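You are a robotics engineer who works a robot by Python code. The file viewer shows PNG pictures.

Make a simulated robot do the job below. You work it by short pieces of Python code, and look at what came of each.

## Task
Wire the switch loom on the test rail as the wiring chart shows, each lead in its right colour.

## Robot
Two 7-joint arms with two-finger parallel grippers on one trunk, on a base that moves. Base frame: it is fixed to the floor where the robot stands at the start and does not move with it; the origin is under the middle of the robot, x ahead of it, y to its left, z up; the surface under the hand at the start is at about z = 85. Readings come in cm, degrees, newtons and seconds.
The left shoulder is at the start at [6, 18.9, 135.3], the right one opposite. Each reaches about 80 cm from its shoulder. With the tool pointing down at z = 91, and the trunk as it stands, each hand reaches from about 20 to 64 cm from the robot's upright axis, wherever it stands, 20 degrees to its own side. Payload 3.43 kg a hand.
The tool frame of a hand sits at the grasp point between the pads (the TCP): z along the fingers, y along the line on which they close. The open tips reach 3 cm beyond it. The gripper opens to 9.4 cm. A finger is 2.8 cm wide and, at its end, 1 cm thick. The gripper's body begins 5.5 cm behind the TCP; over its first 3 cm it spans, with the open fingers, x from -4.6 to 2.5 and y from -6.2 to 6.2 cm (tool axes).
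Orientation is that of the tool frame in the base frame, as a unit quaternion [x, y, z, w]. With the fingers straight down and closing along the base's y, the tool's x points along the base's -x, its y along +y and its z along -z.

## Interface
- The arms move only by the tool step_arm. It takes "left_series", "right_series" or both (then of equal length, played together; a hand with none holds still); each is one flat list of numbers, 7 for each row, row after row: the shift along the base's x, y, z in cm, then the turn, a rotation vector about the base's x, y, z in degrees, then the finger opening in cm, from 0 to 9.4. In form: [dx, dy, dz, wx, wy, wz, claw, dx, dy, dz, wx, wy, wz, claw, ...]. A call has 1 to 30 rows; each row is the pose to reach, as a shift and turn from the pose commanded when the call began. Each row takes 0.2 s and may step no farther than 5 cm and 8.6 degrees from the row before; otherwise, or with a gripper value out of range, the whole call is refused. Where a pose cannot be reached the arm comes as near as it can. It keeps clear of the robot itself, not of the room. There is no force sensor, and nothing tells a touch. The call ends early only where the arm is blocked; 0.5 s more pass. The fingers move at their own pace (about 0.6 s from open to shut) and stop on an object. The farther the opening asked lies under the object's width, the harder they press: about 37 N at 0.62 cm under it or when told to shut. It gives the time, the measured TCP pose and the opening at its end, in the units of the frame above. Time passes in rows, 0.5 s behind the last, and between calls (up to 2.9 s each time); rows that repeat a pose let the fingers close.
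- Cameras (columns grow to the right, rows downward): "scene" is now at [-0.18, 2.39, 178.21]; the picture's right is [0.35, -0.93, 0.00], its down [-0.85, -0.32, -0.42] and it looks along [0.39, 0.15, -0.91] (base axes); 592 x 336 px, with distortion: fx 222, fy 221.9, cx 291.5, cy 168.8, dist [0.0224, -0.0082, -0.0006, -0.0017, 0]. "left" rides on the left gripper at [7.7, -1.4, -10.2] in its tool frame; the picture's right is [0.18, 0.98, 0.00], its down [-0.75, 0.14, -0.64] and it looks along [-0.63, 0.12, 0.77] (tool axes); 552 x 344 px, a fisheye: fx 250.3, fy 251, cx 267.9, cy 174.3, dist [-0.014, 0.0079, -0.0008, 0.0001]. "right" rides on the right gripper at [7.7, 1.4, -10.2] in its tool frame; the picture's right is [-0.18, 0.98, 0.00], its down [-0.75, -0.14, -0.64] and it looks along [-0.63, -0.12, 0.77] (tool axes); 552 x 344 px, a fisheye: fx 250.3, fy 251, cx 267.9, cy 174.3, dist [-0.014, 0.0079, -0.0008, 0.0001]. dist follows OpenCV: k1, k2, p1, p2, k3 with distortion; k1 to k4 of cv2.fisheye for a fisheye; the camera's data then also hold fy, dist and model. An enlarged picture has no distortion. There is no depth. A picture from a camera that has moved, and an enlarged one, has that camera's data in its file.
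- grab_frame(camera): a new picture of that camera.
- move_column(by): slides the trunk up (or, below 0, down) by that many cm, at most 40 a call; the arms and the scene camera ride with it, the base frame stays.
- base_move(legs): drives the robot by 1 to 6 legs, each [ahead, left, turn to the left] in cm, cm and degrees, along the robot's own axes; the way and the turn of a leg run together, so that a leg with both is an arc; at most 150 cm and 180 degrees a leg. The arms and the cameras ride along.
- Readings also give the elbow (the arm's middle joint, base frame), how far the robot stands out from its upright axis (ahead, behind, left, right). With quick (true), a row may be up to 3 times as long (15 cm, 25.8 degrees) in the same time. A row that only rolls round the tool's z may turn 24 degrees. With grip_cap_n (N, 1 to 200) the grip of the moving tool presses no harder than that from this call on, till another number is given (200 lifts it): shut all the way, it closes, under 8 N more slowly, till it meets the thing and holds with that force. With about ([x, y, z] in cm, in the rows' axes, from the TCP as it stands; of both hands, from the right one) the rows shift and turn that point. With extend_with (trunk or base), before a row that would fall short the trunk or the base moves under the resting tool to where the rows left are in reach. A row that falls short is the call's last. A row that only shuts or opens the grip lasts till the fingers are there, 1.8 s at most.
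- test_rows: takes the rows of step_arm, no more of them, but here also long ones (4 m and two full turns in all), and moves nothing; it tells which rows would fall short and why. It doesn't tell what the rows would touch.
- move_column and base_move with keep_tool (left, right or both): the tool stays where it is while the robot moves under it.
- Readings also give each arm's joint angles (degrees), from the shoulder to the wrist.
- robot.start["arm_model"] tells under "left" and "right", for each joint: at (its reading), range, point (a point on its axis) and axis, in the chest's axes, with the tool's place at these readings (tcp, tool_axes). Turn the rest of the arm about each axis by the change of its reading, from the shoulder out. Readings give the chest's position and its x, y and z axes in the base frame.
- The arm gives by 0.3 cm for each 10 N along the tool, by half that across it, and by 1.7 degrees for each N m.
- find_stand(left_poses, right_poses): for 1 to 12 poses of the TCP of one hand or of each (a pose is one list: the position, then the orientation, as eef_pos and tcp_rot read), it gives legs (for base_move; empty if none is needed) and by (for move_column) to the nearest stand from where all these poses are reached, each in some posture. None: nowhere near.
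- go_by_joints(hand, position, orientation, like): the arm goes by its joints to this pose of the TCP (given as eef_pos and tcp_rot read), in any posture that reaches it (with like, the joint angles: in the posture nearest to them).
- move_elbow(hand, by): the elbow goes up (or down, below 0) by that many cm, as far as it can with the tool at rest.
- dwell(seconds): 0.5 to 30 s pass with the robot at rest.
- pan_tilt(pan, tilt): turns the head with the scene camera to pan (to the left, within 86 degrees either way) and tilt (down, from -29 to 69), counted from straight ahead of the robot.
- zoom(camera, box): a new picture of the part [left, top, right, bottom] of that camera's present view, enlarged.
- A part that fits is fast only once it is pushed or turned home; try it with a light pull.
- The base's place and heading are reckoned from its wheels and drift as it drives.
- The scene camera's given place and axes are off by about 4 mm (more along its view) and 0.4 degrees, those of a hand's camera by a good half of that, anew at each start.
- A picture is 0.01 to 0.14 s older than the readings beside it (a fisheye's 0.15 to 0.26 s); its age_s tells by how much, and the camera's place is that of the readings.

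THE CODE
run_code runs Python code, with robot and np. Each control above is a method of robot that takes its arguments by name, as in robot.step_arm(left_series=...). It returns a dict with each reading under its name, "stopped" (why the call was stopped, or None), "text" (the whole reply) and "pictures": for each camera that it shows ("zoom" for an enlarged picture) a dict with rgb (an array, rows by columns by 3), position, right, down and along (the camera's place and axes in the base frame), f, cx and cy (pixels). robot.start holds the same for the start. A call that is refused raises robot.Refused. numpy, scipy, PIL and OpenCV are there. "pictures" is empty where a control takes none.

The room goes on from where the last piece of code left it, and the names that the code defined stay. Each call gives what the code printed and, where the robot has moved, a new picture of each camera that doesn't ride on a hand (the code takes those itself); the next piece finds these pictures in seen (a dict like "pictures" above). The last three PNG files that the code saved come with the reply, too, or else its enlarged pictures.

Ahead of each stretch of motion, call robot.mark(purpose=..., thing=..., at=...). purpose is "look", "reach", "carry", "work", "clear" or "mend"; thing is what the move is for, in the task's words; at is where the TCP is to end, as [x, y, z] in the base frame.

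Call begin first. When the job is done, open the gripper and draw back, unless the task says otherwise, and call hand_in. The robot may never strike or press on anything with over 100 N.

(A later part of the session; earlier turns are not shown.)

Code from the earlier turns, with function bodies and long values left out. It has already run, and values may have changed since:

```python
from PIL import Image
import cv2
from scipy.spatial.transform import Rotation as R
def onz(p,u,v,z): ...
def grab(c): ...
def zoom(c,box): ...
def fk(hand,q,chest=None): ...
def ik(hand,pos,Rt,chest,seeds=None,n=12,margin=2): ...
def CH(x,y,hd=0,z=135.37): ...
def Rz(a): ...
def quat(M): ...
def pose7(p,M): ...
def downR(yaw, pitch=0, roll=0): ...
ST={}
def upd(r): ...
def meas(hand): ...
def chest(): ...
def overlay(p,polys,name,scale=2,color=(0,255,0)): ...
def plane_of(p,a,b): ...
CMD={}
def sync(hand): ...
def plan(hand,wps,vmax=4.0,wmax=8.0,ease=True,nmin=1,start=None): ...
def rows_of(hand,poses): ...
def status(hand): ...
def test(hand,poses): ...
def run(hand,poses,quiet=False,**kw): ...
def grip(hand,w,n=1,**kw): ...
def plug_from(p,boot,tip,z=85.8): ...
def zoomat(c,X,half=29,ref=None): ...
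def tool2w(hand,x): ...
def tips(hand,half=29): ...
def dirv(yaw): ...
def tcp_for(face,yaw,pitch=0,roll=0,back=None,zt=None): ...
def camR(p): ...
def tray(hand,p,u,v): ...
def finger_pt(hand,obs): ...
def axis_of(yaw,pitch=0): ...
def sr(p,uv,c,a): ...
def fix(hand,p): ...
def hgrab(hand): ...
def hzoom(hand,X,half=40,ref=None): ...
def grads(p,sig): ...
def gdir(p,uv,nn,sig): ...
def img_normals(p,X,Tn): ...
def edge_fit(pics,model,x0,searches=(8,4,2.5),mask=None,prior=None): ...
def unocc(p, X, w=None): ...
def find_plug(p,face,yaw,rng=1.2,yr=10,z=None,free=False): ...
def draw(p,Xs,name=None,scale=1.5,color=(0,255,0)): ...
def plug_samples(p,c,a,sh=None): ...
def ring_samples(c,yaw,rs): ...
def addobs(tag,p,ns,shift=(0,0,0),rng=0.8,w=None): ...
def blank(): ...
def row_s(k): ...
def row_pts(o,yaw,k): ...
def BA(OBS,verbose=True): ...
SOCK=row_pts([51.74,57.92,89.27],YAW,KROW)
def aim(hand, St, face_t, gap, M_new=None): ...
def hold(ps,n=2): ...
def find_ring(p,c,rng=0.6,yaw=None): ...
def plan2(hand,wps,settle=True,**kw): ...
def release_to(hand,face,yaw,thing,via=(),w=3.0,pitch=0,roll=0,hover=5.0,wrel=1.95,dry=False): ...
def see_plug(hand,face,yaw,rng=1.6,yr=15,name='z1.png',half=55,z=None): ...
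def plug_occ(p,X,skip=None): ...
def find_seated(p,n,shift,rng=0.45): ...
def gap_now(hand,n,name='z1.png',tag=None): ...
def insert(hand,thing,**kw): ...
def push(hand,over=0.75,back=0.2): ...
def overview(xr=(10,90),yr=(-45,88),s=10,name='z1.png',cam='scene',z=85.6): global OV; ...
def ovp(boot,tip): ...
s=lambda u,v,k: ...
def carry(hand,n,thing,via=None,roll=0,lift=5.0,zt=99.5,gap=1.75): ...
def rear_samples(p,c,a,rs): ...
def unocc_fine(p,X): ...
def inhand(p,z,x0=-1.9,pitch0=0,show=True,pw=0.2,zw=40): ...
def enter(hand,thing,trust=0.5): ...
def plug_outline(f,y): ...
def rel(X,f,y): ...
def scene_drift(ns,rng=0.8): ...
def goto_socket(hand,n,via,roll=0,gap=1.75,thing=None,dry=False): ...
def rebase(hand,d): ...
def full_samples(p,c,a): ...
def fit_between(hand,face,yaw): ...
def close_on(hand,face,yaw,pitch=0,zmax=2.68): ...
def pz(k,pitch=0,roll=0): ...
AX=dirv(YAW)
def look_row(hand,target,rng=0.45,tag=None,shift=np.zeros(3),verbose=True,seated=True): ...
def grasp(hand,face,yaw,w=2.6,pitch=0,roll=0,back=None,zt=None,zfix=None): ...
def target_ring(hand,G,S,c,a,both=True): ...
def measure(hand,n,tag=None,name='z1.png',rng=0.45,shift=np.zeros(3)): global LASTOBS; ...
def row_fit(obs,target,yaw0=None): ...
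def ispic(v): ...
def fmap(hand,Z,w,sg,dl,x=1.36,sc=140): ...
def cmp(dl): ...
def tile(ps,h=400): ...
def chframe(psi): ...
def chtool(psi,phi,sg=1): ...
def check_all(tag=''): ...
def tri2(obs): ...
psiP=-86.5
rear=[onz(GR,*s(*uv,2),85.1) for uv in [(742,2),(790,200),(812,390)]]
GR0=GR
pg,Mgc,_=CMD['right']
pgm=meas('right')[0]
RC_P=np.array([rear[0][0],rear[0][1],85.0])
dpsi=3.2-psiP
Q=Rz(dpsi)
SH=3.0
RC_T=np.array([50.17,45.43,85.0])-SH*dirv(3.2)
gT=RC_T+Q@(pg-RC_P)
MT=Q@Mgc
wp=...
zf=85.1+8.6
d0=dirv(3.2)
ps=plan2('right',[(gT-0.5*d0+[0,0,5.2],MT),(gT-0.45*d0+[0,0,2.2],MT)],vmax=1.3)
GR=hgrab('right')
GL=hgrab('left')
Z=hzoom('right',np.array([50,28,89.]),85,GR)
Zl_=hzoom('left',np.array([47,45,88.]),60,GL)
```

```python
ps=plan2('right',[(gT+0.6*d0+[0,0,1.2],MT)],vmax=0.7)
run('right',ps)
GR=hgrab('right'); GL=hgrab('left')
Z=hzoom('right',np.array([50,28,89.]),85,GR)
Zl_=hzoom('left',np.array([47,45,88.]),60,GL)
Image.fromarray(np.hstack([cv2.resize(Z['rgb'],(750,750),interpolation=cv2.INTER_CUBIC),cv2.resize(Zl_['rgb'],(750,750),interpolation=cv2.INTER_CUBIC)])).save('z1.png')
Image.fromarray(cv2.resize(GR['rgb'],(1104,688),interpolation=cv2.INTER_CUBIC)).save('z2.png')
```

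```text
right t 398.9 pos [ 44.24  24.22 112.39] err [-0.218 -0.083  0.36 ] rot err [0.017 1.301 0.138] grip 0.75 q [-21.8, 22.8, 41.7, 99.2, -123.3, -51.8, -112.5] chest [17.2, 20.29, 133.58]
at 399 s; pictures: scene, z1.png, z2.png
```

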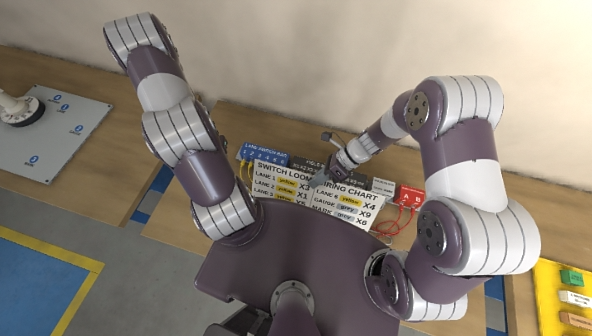

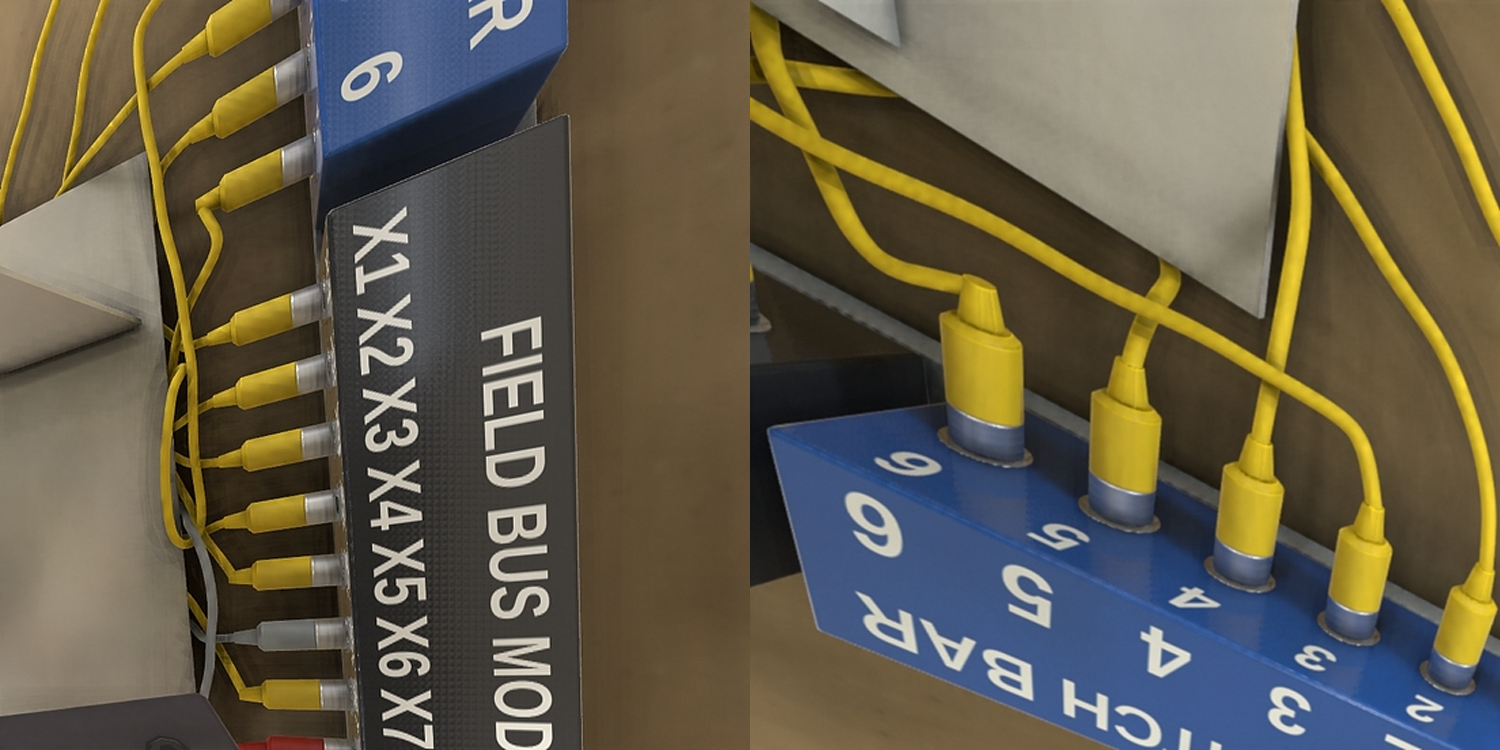

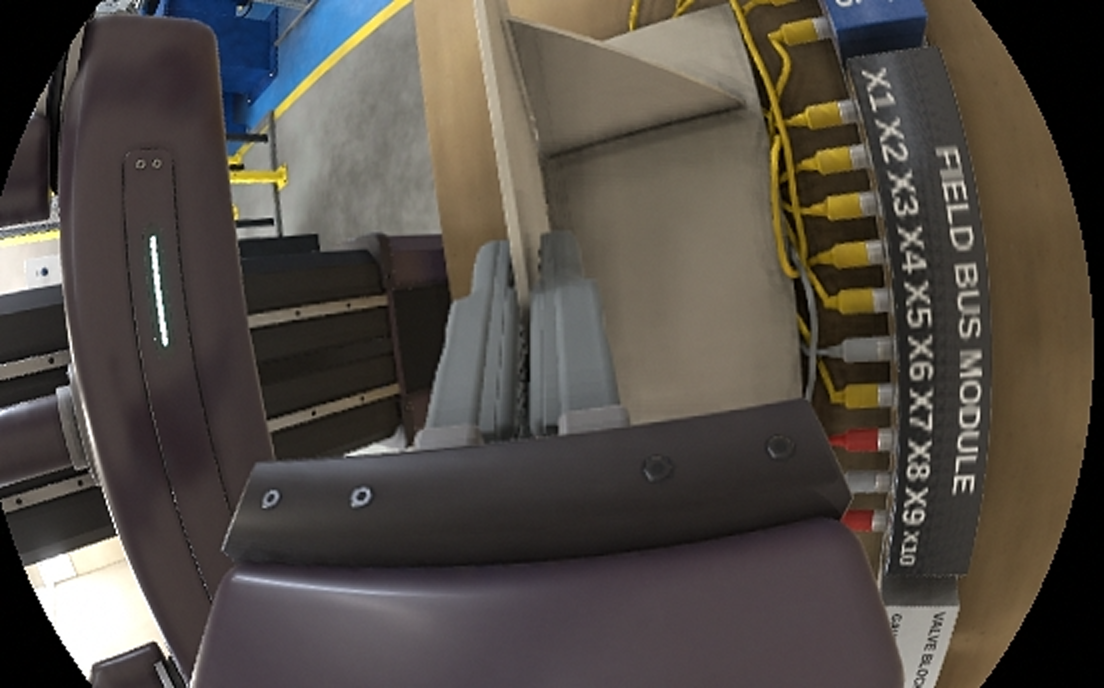

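```python
print('rear left corner',tri2([(Zl_,s(1262-750,316,750/552)),(Z,s(143,153,750/552))]))
print('gusset tip',tri2([(Zl_,s(897-750,43,750/552)),(Z,s(140,322,750/552))]))
gt0=onz(GR0,*s(757,100,2),85.1); print('gusset tip if at first place',np.array([50.17,45.43,85.0])+Q@(gt0-RC_P))
g0=np.array([50.17,45.43,85.0])+Q@(pgm-RC_P); print('TCP if at first place',g0,'now',meas('right')[0])
Xr=[onz(GR,*s(*uv,2),86.4).round(2) for uv in [(729,5),(772,200),(802,390)]]; print(Xr)
print('X7 boot',onz(GR,*s(833,395,2),89.3),SOCK['X7']-4.5*AX,'L6 boot',onz(GR,*s(771,37,2),89.3),SOCK['L6']-4.5*AX)
```

```text
rear left corner (array([46.239, 45.443, 86.596]), [array([-0.9, -4.5]), array([ 1.8, -2.1])])
gusset tip (array([45.809, 37.027, 86.725]), [array([-1.7, -4.3]), array([ 1.2, -1. ])])
gusset tip if at first place [49.612 37.284 85.1  ]
TCP if at first place [ 46.923  24.411 110.7  ] now [ 44.24  24.22 112.39]
[array([46.04, 45.36, 86.4 ]), array([46.51, 29.75, 86.4 ]), array([47.94, 16.18, 86.4 ])]
X7 boot [50.467 16.676 89.3  ] [50.229 16.543 89.27 ] L6 boot [48.911 40.65  89.3  ] [48.645 40.472 89.27 ]
at 399 s; pictures: none, as the robot has not moved
```

```python
def look2():
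    global GR,GL,Z,Zl_
    GR=hgrab('right'); GL=hgrab('left')
    Z=hzoom('right',np.array([50,28,89.]),85,GR)
    Zl_=hzoom('left',np.array([47,45,88.]),60,GL)
    Image.fromarray(np.hstack([cv2.resize(Z['rgb'],(750,750),interpolation=cv2.INTER_CUBIC),cv2.resize(Zl_['rgb'],(750,750),interpolation=cv2.INTER_CUBIC)])).save('z1.png')
    Image.fromarray(cv2.resize(GR['rgb'],(1104,688),interpolation=cv2.INTER_CUBIC)).save('z2.png')
robot.mark(purpose='carry',thing='wiring chart stand back to its place',at=[float(v) for v in gT+1.9*d0+[0,0,1.3]])
ps=plan2('right',[(gT+0.9*d0+[0,0,2.3],MT),(gT+2.0*d0+[0,0,2.2],MT)],vmax=0.7)
run('right',ps); look2()
```

```text
right t 400.4 pos [ 45.62  24.33 113.11] err [-0.236 -0.052  0.08 ] rot err [-0.038  1.723  0.188] grip 0.81 q [-21.3, 23.9, 39.5, 97.5, -125.8, -53.8, -109.2] chest [17.23, 20.31, 133.58]
at 400 s; pictures: scene, z1.png, z2.png
```

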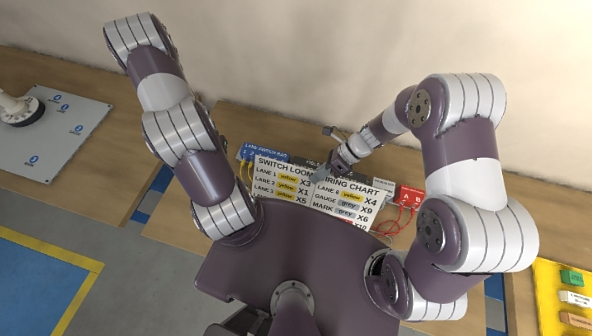

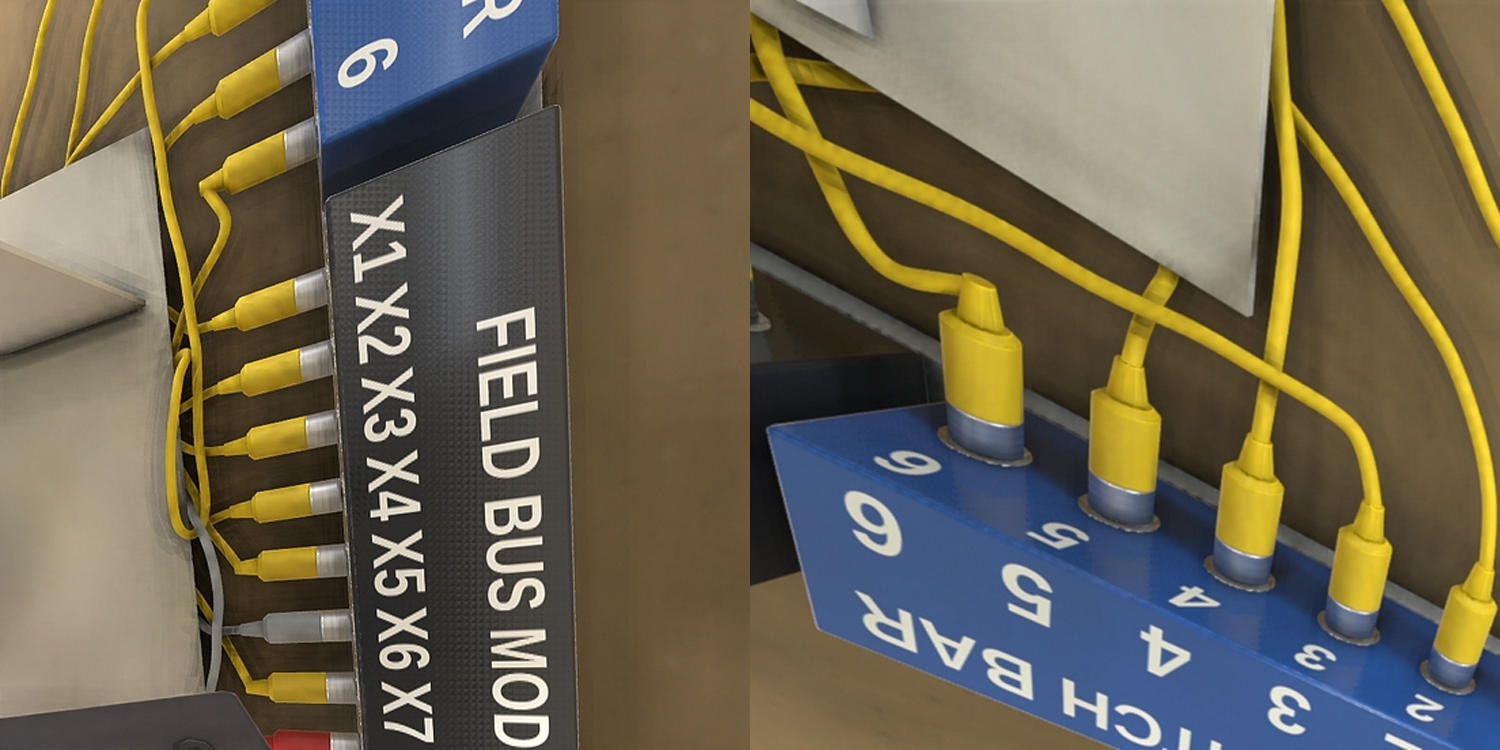

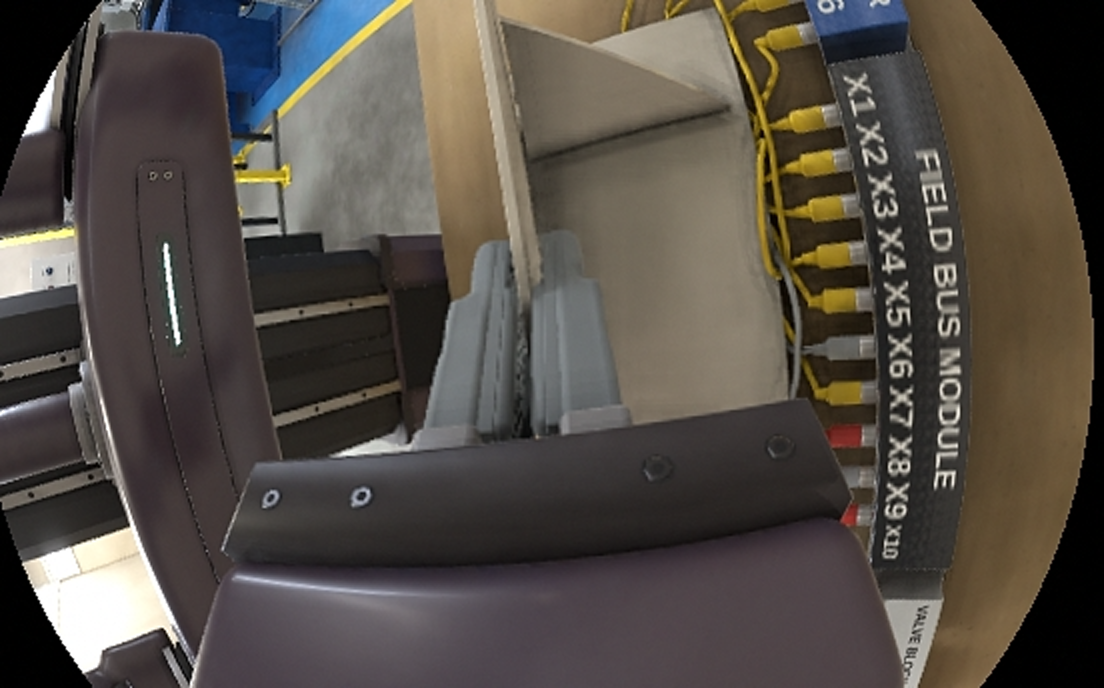

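```python
e0=np.array([-d0[1],d0[0],0]); RL0=np.array([50.17,45.43,84.85])
g0c=np.array([50.17,45.43,85.0])+Q@(pg-RC_P)
def chpose(s_,h,th):
    Rr=R.from_rotvec(-np.radians(th)*e0).as_matrix()
    return RL0-s_*d0+[0,0,h]+Rr@(g0c-RL0),Rr@MT
for a in [(1.0,2.2,0),(1.6,3.3,3),(1.2,4.4,6),(-0.3,5.4,9.5),(-0.3,5.2,12)]:
    p_,M_=chpose(*a); print(a,p_.round(2),[q.round(0) for q in ik('right',p_,M_,chest(),seeds=[np.array(ST['right_joint angles'])],n=0)])
print(CMD['right'][0])
ps=plan2('right',[chpose(1.5,3.2,2.5),chpose(1.3,4.2,6)],vmax=1.0,wmax=2)
if 'every row' in test('right',ps+[chpose(-0.3,5.2,12)+(0,)]):
    robot.mark(purpose='mend',thing='wiring chart stand held back by the leads',at=[float(v) for v in chpose(-0.3,5.2,12)[0]])
    run('right',ps); look2()
```

```text
(1.0, 2.2, 0) [ 45.86  24.38 113.03] [array([ -21.,   23.,   40.,   97., -125.,  -53., -110.])]
(1.6, 3.3, 3) [ 43.91  24.27 113.86] [array([ -23.,   17.,   42.,  103., -122.,  -49., -114.])]
(1.2, 4.4, 6) [ 42.97  24.22 114.62] [array([ -24.,   13.,   44.,  106., -119.,  -46., -116.])]
(-0.3, 5.4, 9.5) [ 42.93  24.22 115.13] [array([ -25.,    9.,   45.,  108., -117.,  -44., -119.])]
(-0.3, 5.2, 12) [ 41.86  24.16 114.53] [array([ -26.,    6.,   49.,  109., -113.,  -41., -124.])]
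[ 45.856  24.382 113.03 ]
every row is in reach
right t 401.9 pos [ 42.71  24.25 114.5 ] err [-0.159  0.035  0.08 ] rot err [-0.145  1.426  0.225] grip 0.73 q [-24.0, 13.3, 43.4, 106.2, -119.8, -47.2, -115.8] chest [17.26, 20.3, 133.58]
at 402 s; pictures: scene, z1.png, z2.png
```

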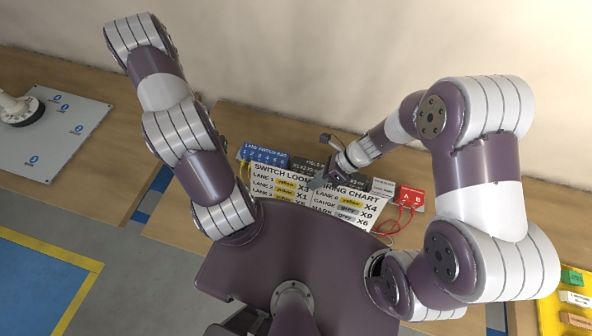

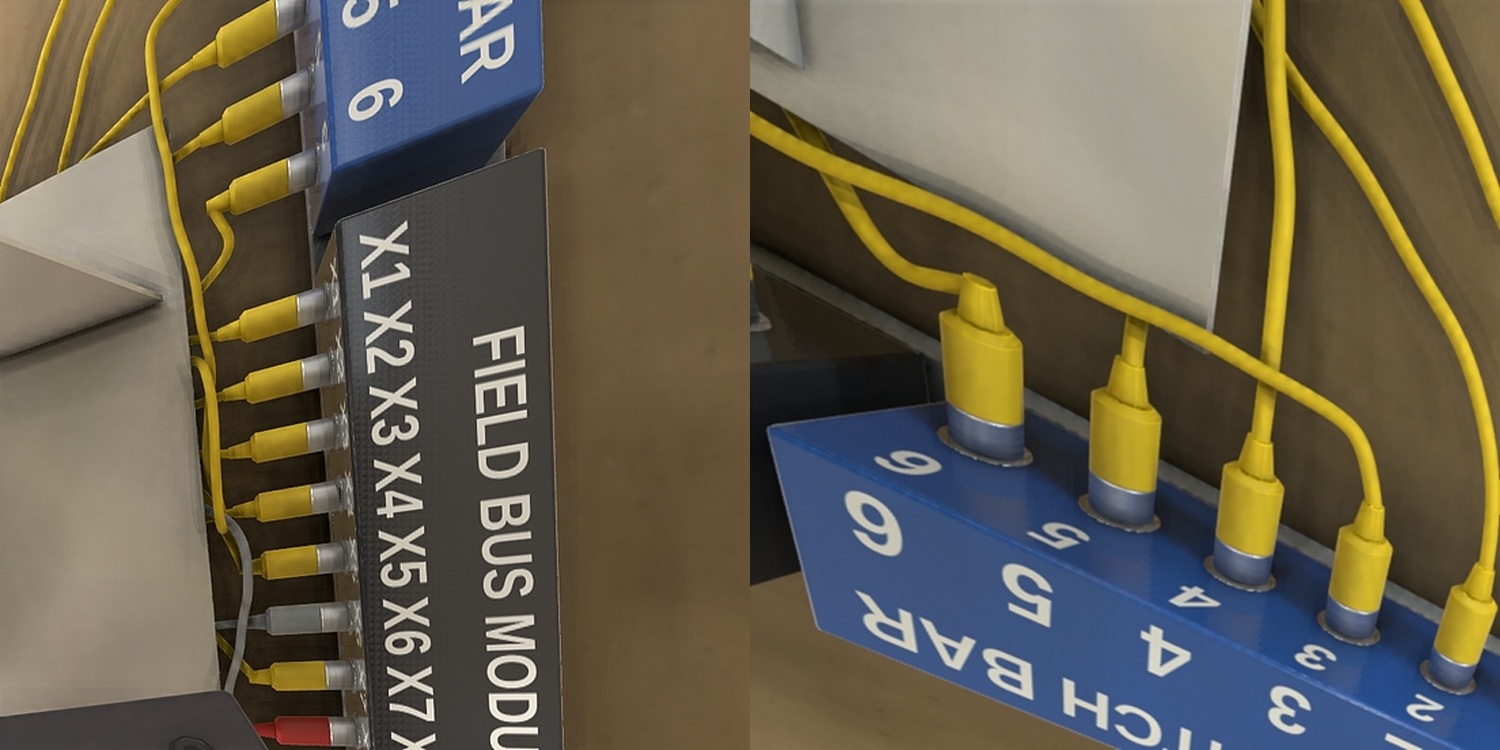

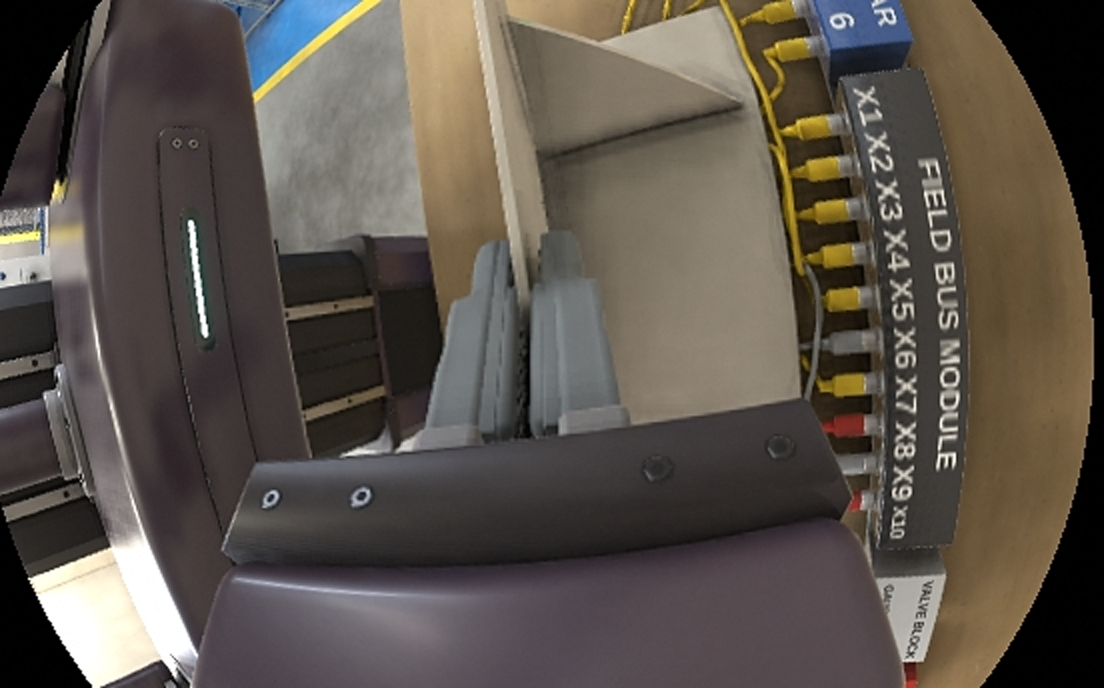

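```python
ps=plan2('right',[chpose(1.7,5.1,7.5),chpose(1.0,5.55,9),chpose(-0.2,5.6,10)],vmax=0.9,wmax=2)
run('right',ps); look2()
```

```text
right t 403.6 pos [ 42.45  24.16 115.41] err [-0.167 -0.041  0.153] rot err [ 0.001  0.053 -0.032] grip 0.71 q [-25.1, 7.7, 45.2, 109.4, -116.1, -43.1, -119.9] chest [17.31, 20.16, 133.5]
at 404 s; pictures: scene, z1.png, z2.png
```

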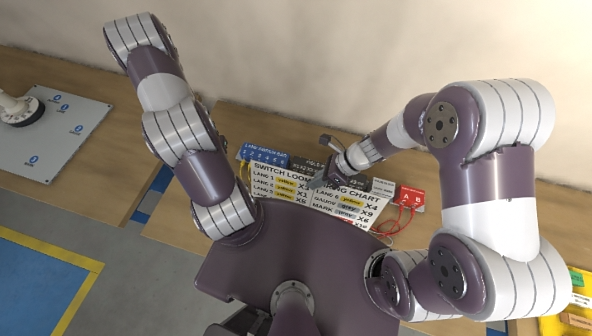

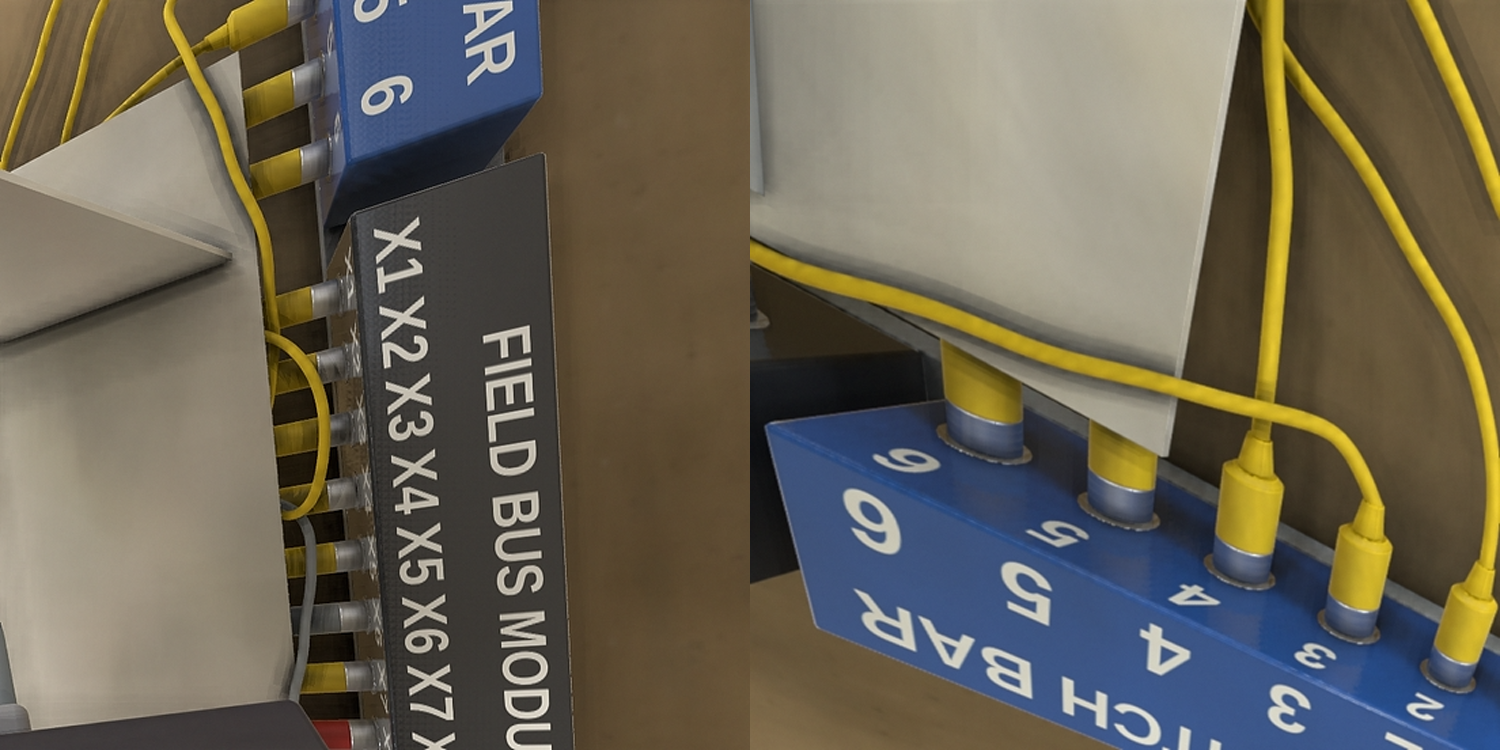

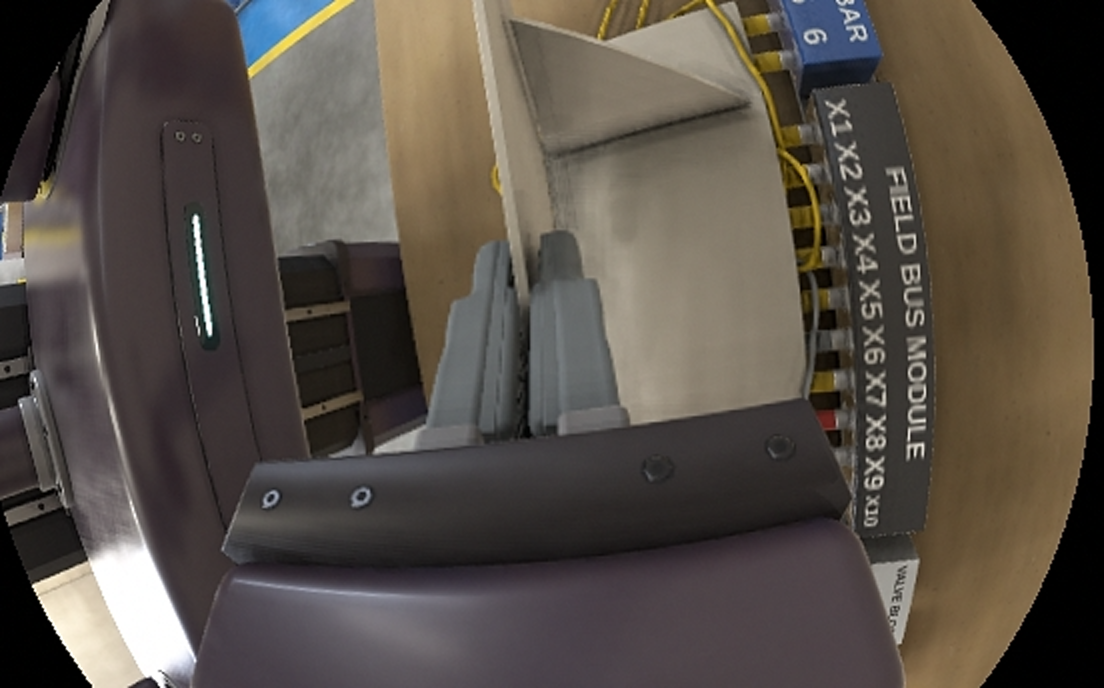

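```python
robot.mark(purpose='carry',thing='wiring chart stand back to its place',at=[float(v) for v in chpose(-0.6,5.15,12.5)[0]])
ps=plan2('right',[chpose(-0.6,5.15,12.5)],vmax=0.6,wmax=1.2)
run('right',ps); look2()
print('rear left corner px check done')
```

```text
right t 404.9 pos [ 41.65  23.9  114.62] err [-0.295 -0.263  0.226] rot err [0.167 0.119 0.065] grip 0.71 q [-26.0, 5.2, 48.3, 110.5, -111.9, -40.5, -124.8] chest [17.21, 20.1, 133.57]
rear left corner px check done
at 405 s; pictures: scene, z1.png, z2.png
```

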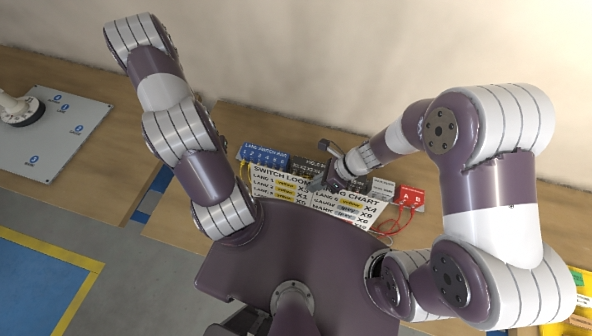

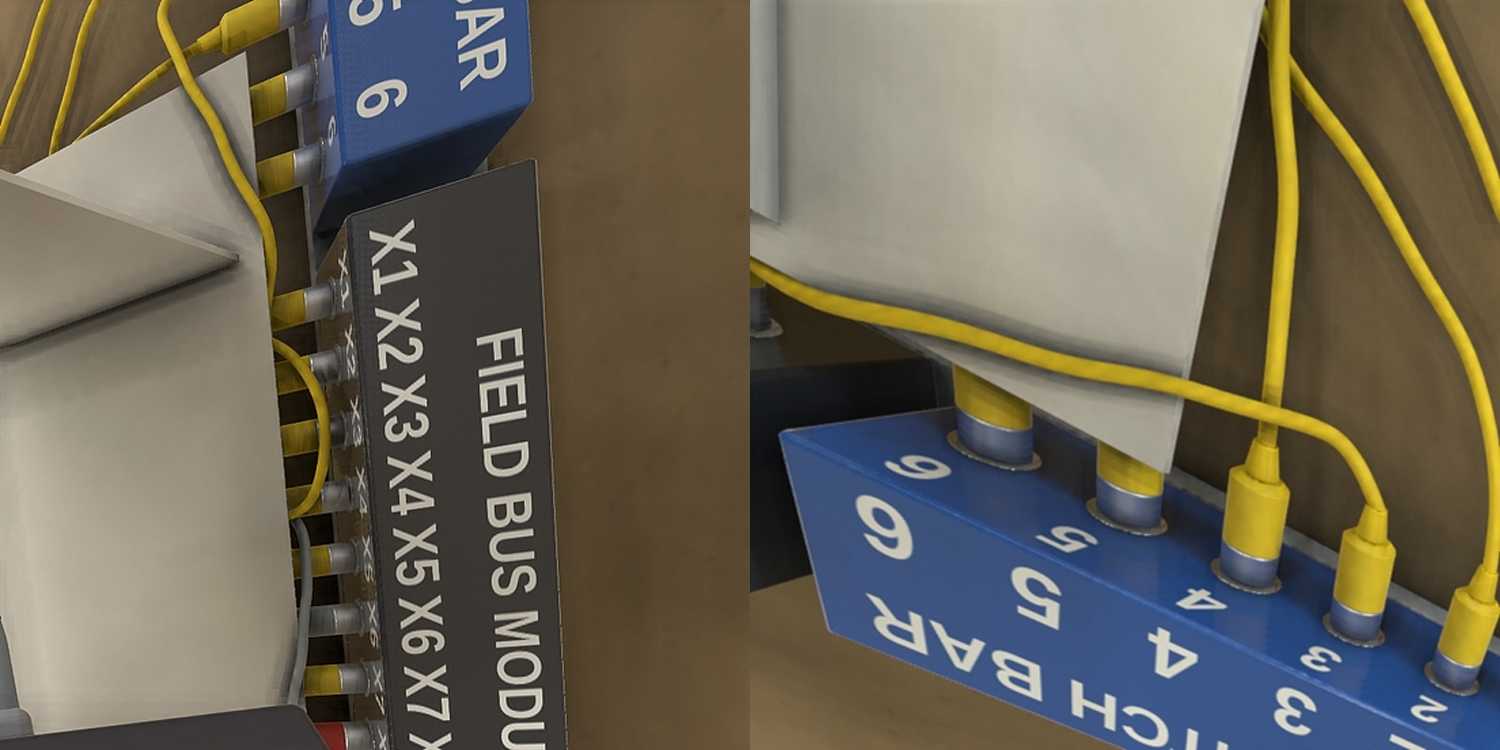

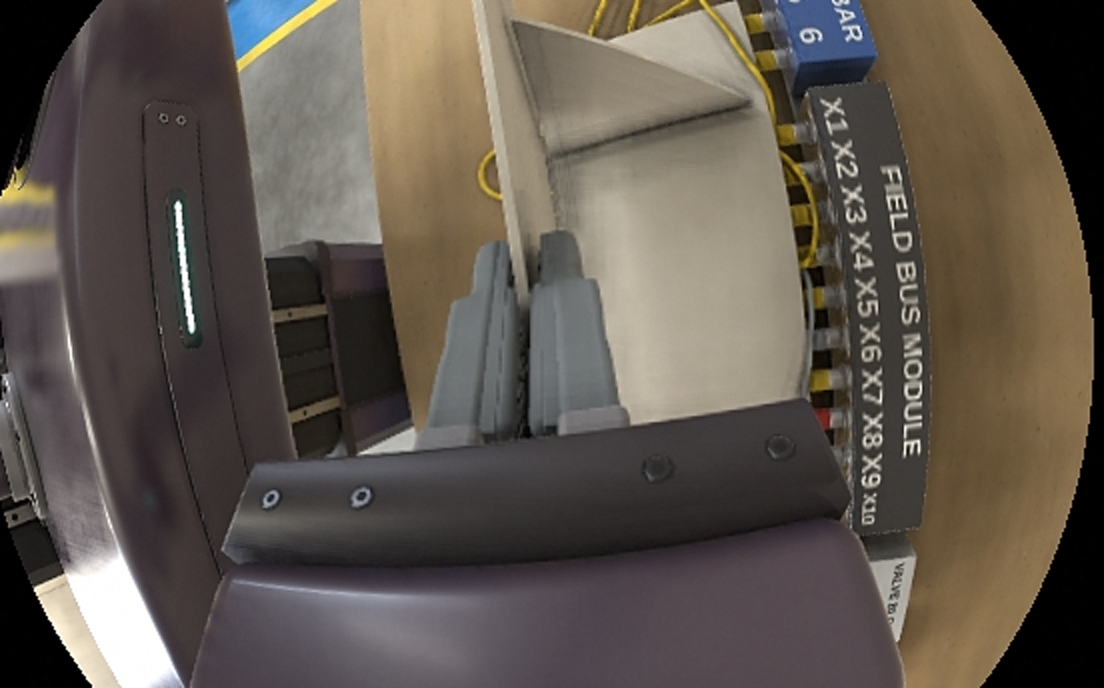

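```python
p0,M0,_=CMD['right']
robot.mark(purpose='clear',thing='wiring chart stand',at=[float(v) for v in p0-8*M0[:,2]])
run('right',[(p0,M0,1.1),(p0,M0,1.8),(p0,M0,3.0),(p0,M0,4.0),(p0,M0,4.0),(p0,M0,4.0)]); look2()
```

```text
right t 406.9 pos [ 41.92  24.19 114.32] err [-0.025  0.027 -0.074] rot err [-0.064  0.102 -0.416] grip 4.0 q [-26.2, 5.6, 48.6, 110.1, -111.4, -40.2, -124.8] chest [17.31, 20.28, 133.64]
at 407 s; pictures: scene, z1.png, z2.png
```

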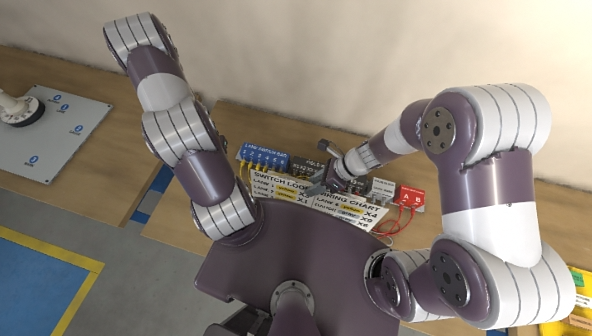

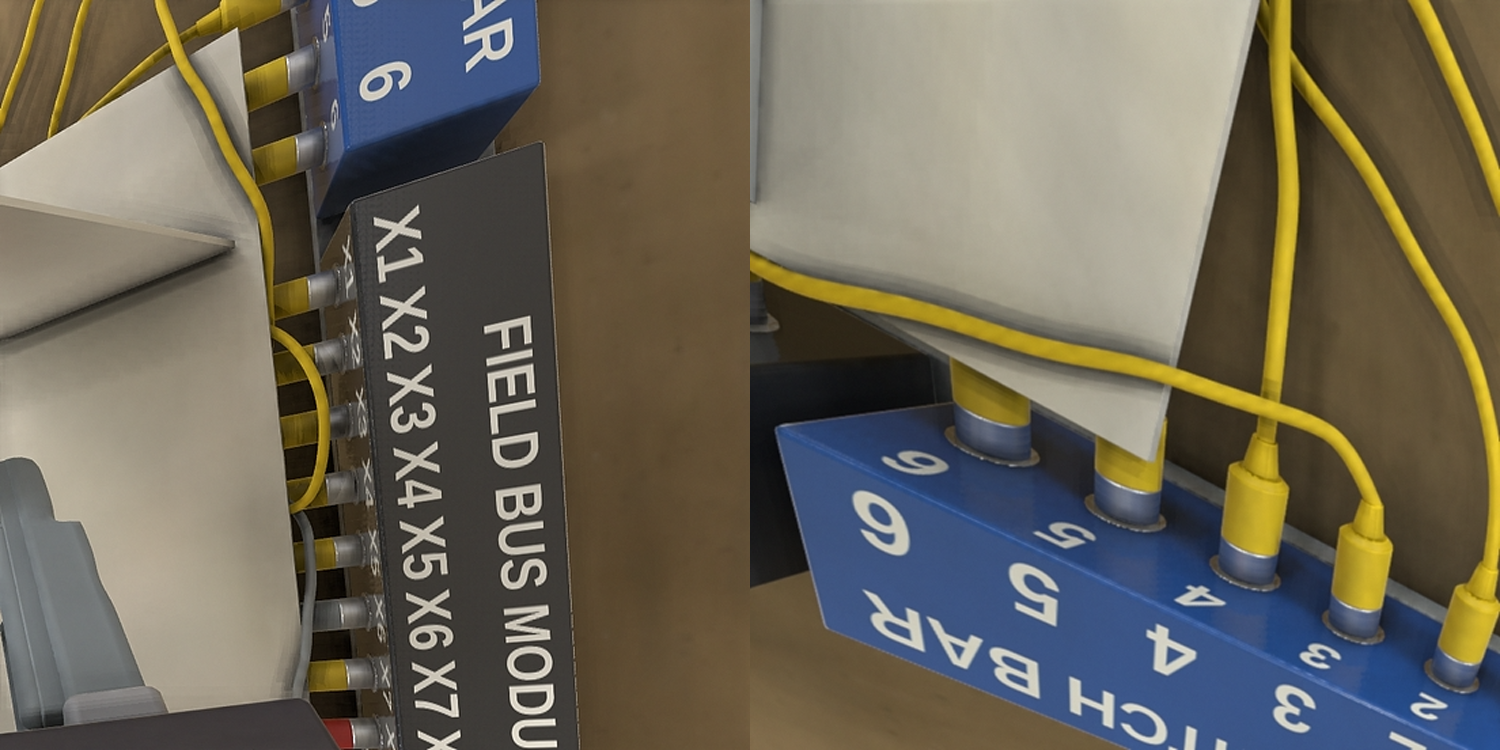

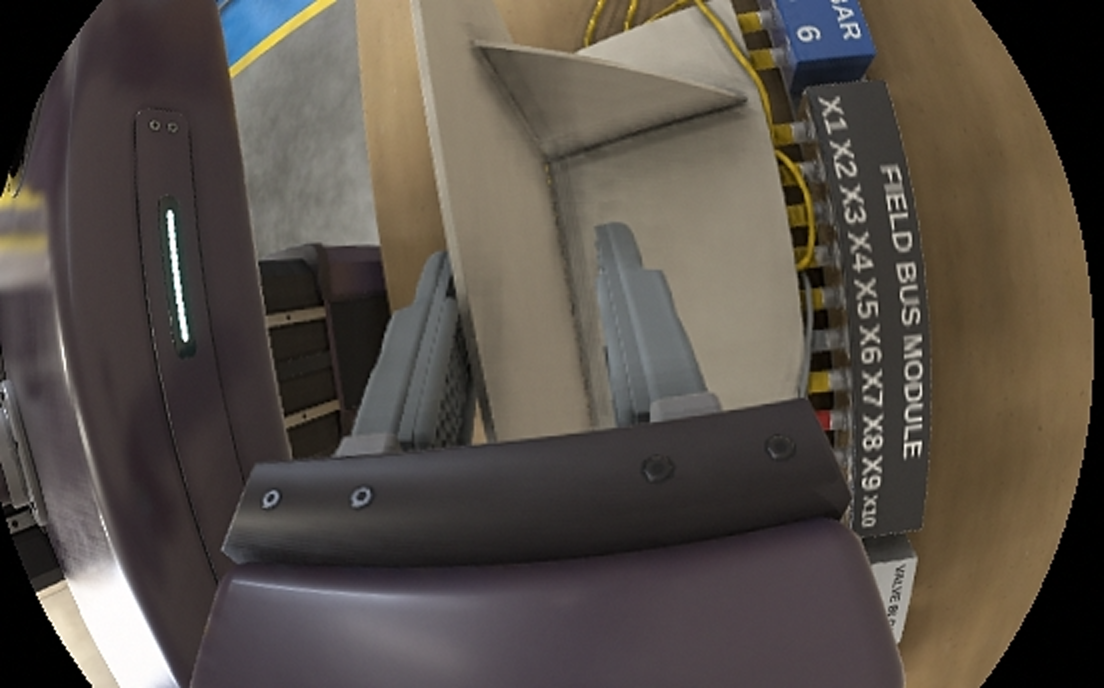

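```python
S0=grab('scene')
Zc=zoom('scene',[235,145,405,241]); Image.fromarray(Zc['rgb']).resize((Zc['rgb'].shape[1]*2,Zc['rgb'].shape[0]*2),Image.BICUBIC).save('z1.png')
Zf=hzoom('right',GR['T']+GR['Rt']@[0,-1.8,1.5],50,GR); Image.fromarray(Zf['rgb']).resize((800,800),Image.BICUBIC).save('z2.png')
print('rear left corner',tri2([(Zl_,s(1156-750,459,750/552)),(Z,s(238,29,750/552))]))
Image.fromarray(cv2.resize(GL['rgb'],(1104,688),interpolation=cv2.INTER_CUBIC)).save('z3.png')
```

```text
rear left corner (array([49.853, 45.765, 91.191]), [array([-0.2, -1.1]), array([ 0.6, -0.6])])
at 407 s; pictures: z1.png, z2.png, z3.png
```

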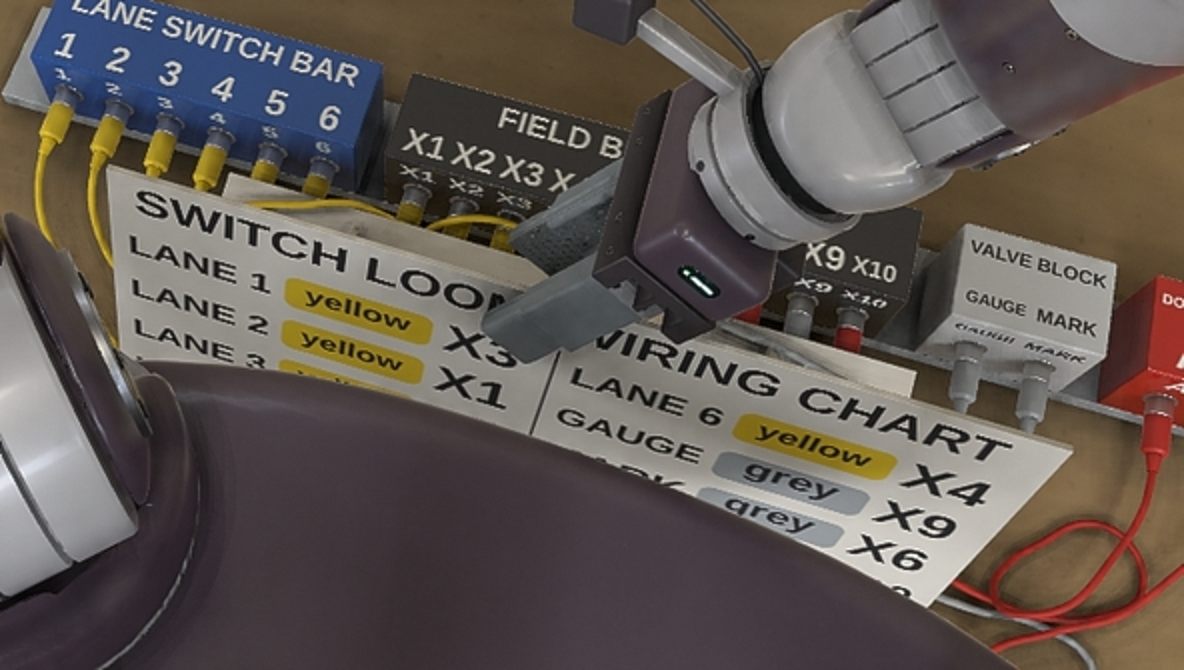

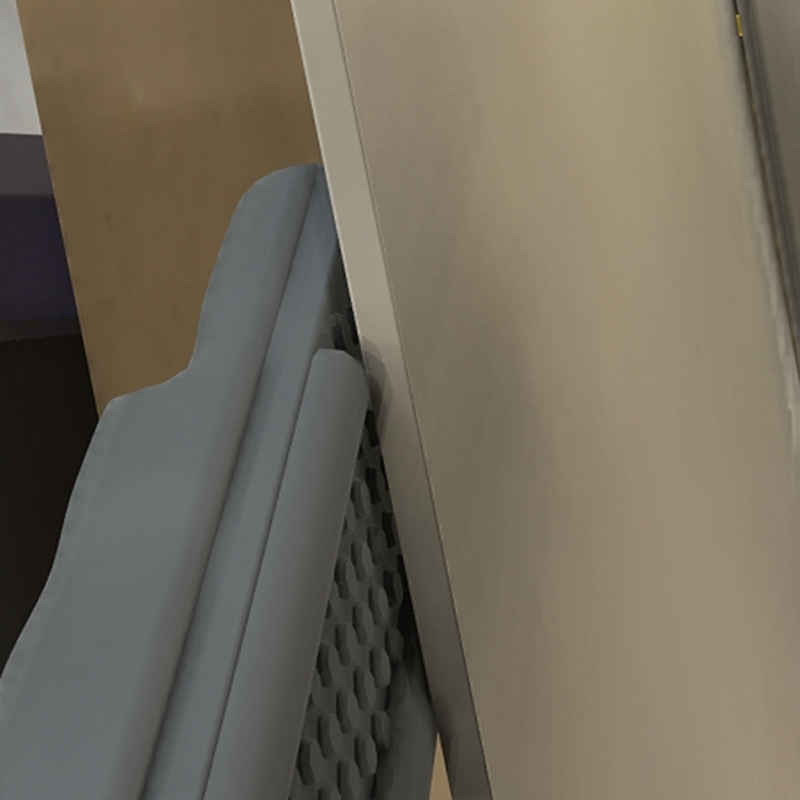

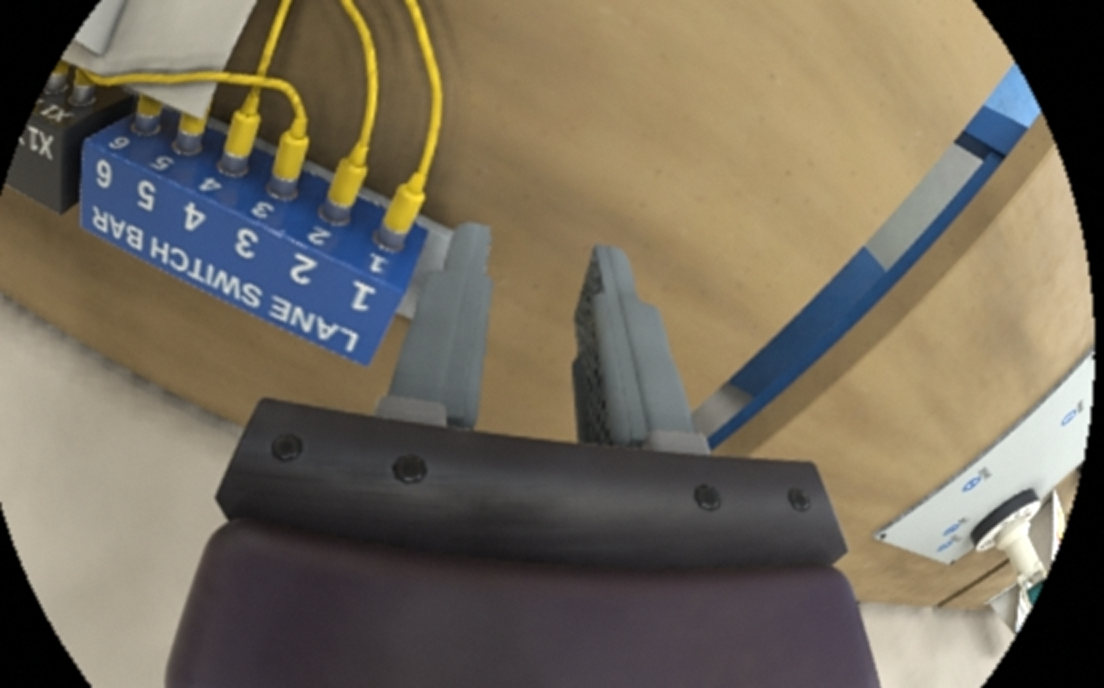

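```python
p0,M0,_=CMD['right']
run('right',[(p0,M0,5.0),(p0,M0,6.0),(p0,M0,7.0),(p0,M0,8.0),(p0,M0,8.0),(p0,M0,8.0)]); look2()
S0=grab('scene')
Zc=zoom('scene',[235,145,405,241]); Image.fromarray(Zc['rgb']).resize((Zc['rgb'].shape[1]*2,Zc['rgb'].shape[0]*2),Image.BICUBIC).save('z3.png')
```

```text
right t 409.2 pos [ 41.8   24.14 114.33] err [-0.145 -0.023 -0.064] rot err [-0.203  0.025 -0.16 ] grip 8.0 q [-26.2, 5.5, 48.5, 110.2, -111.6, -40.0, -125.0] chest [17.31, 20.28, 133.64]
at 409 s; pictures: scene, z1.png, z2.png, z3.png
```

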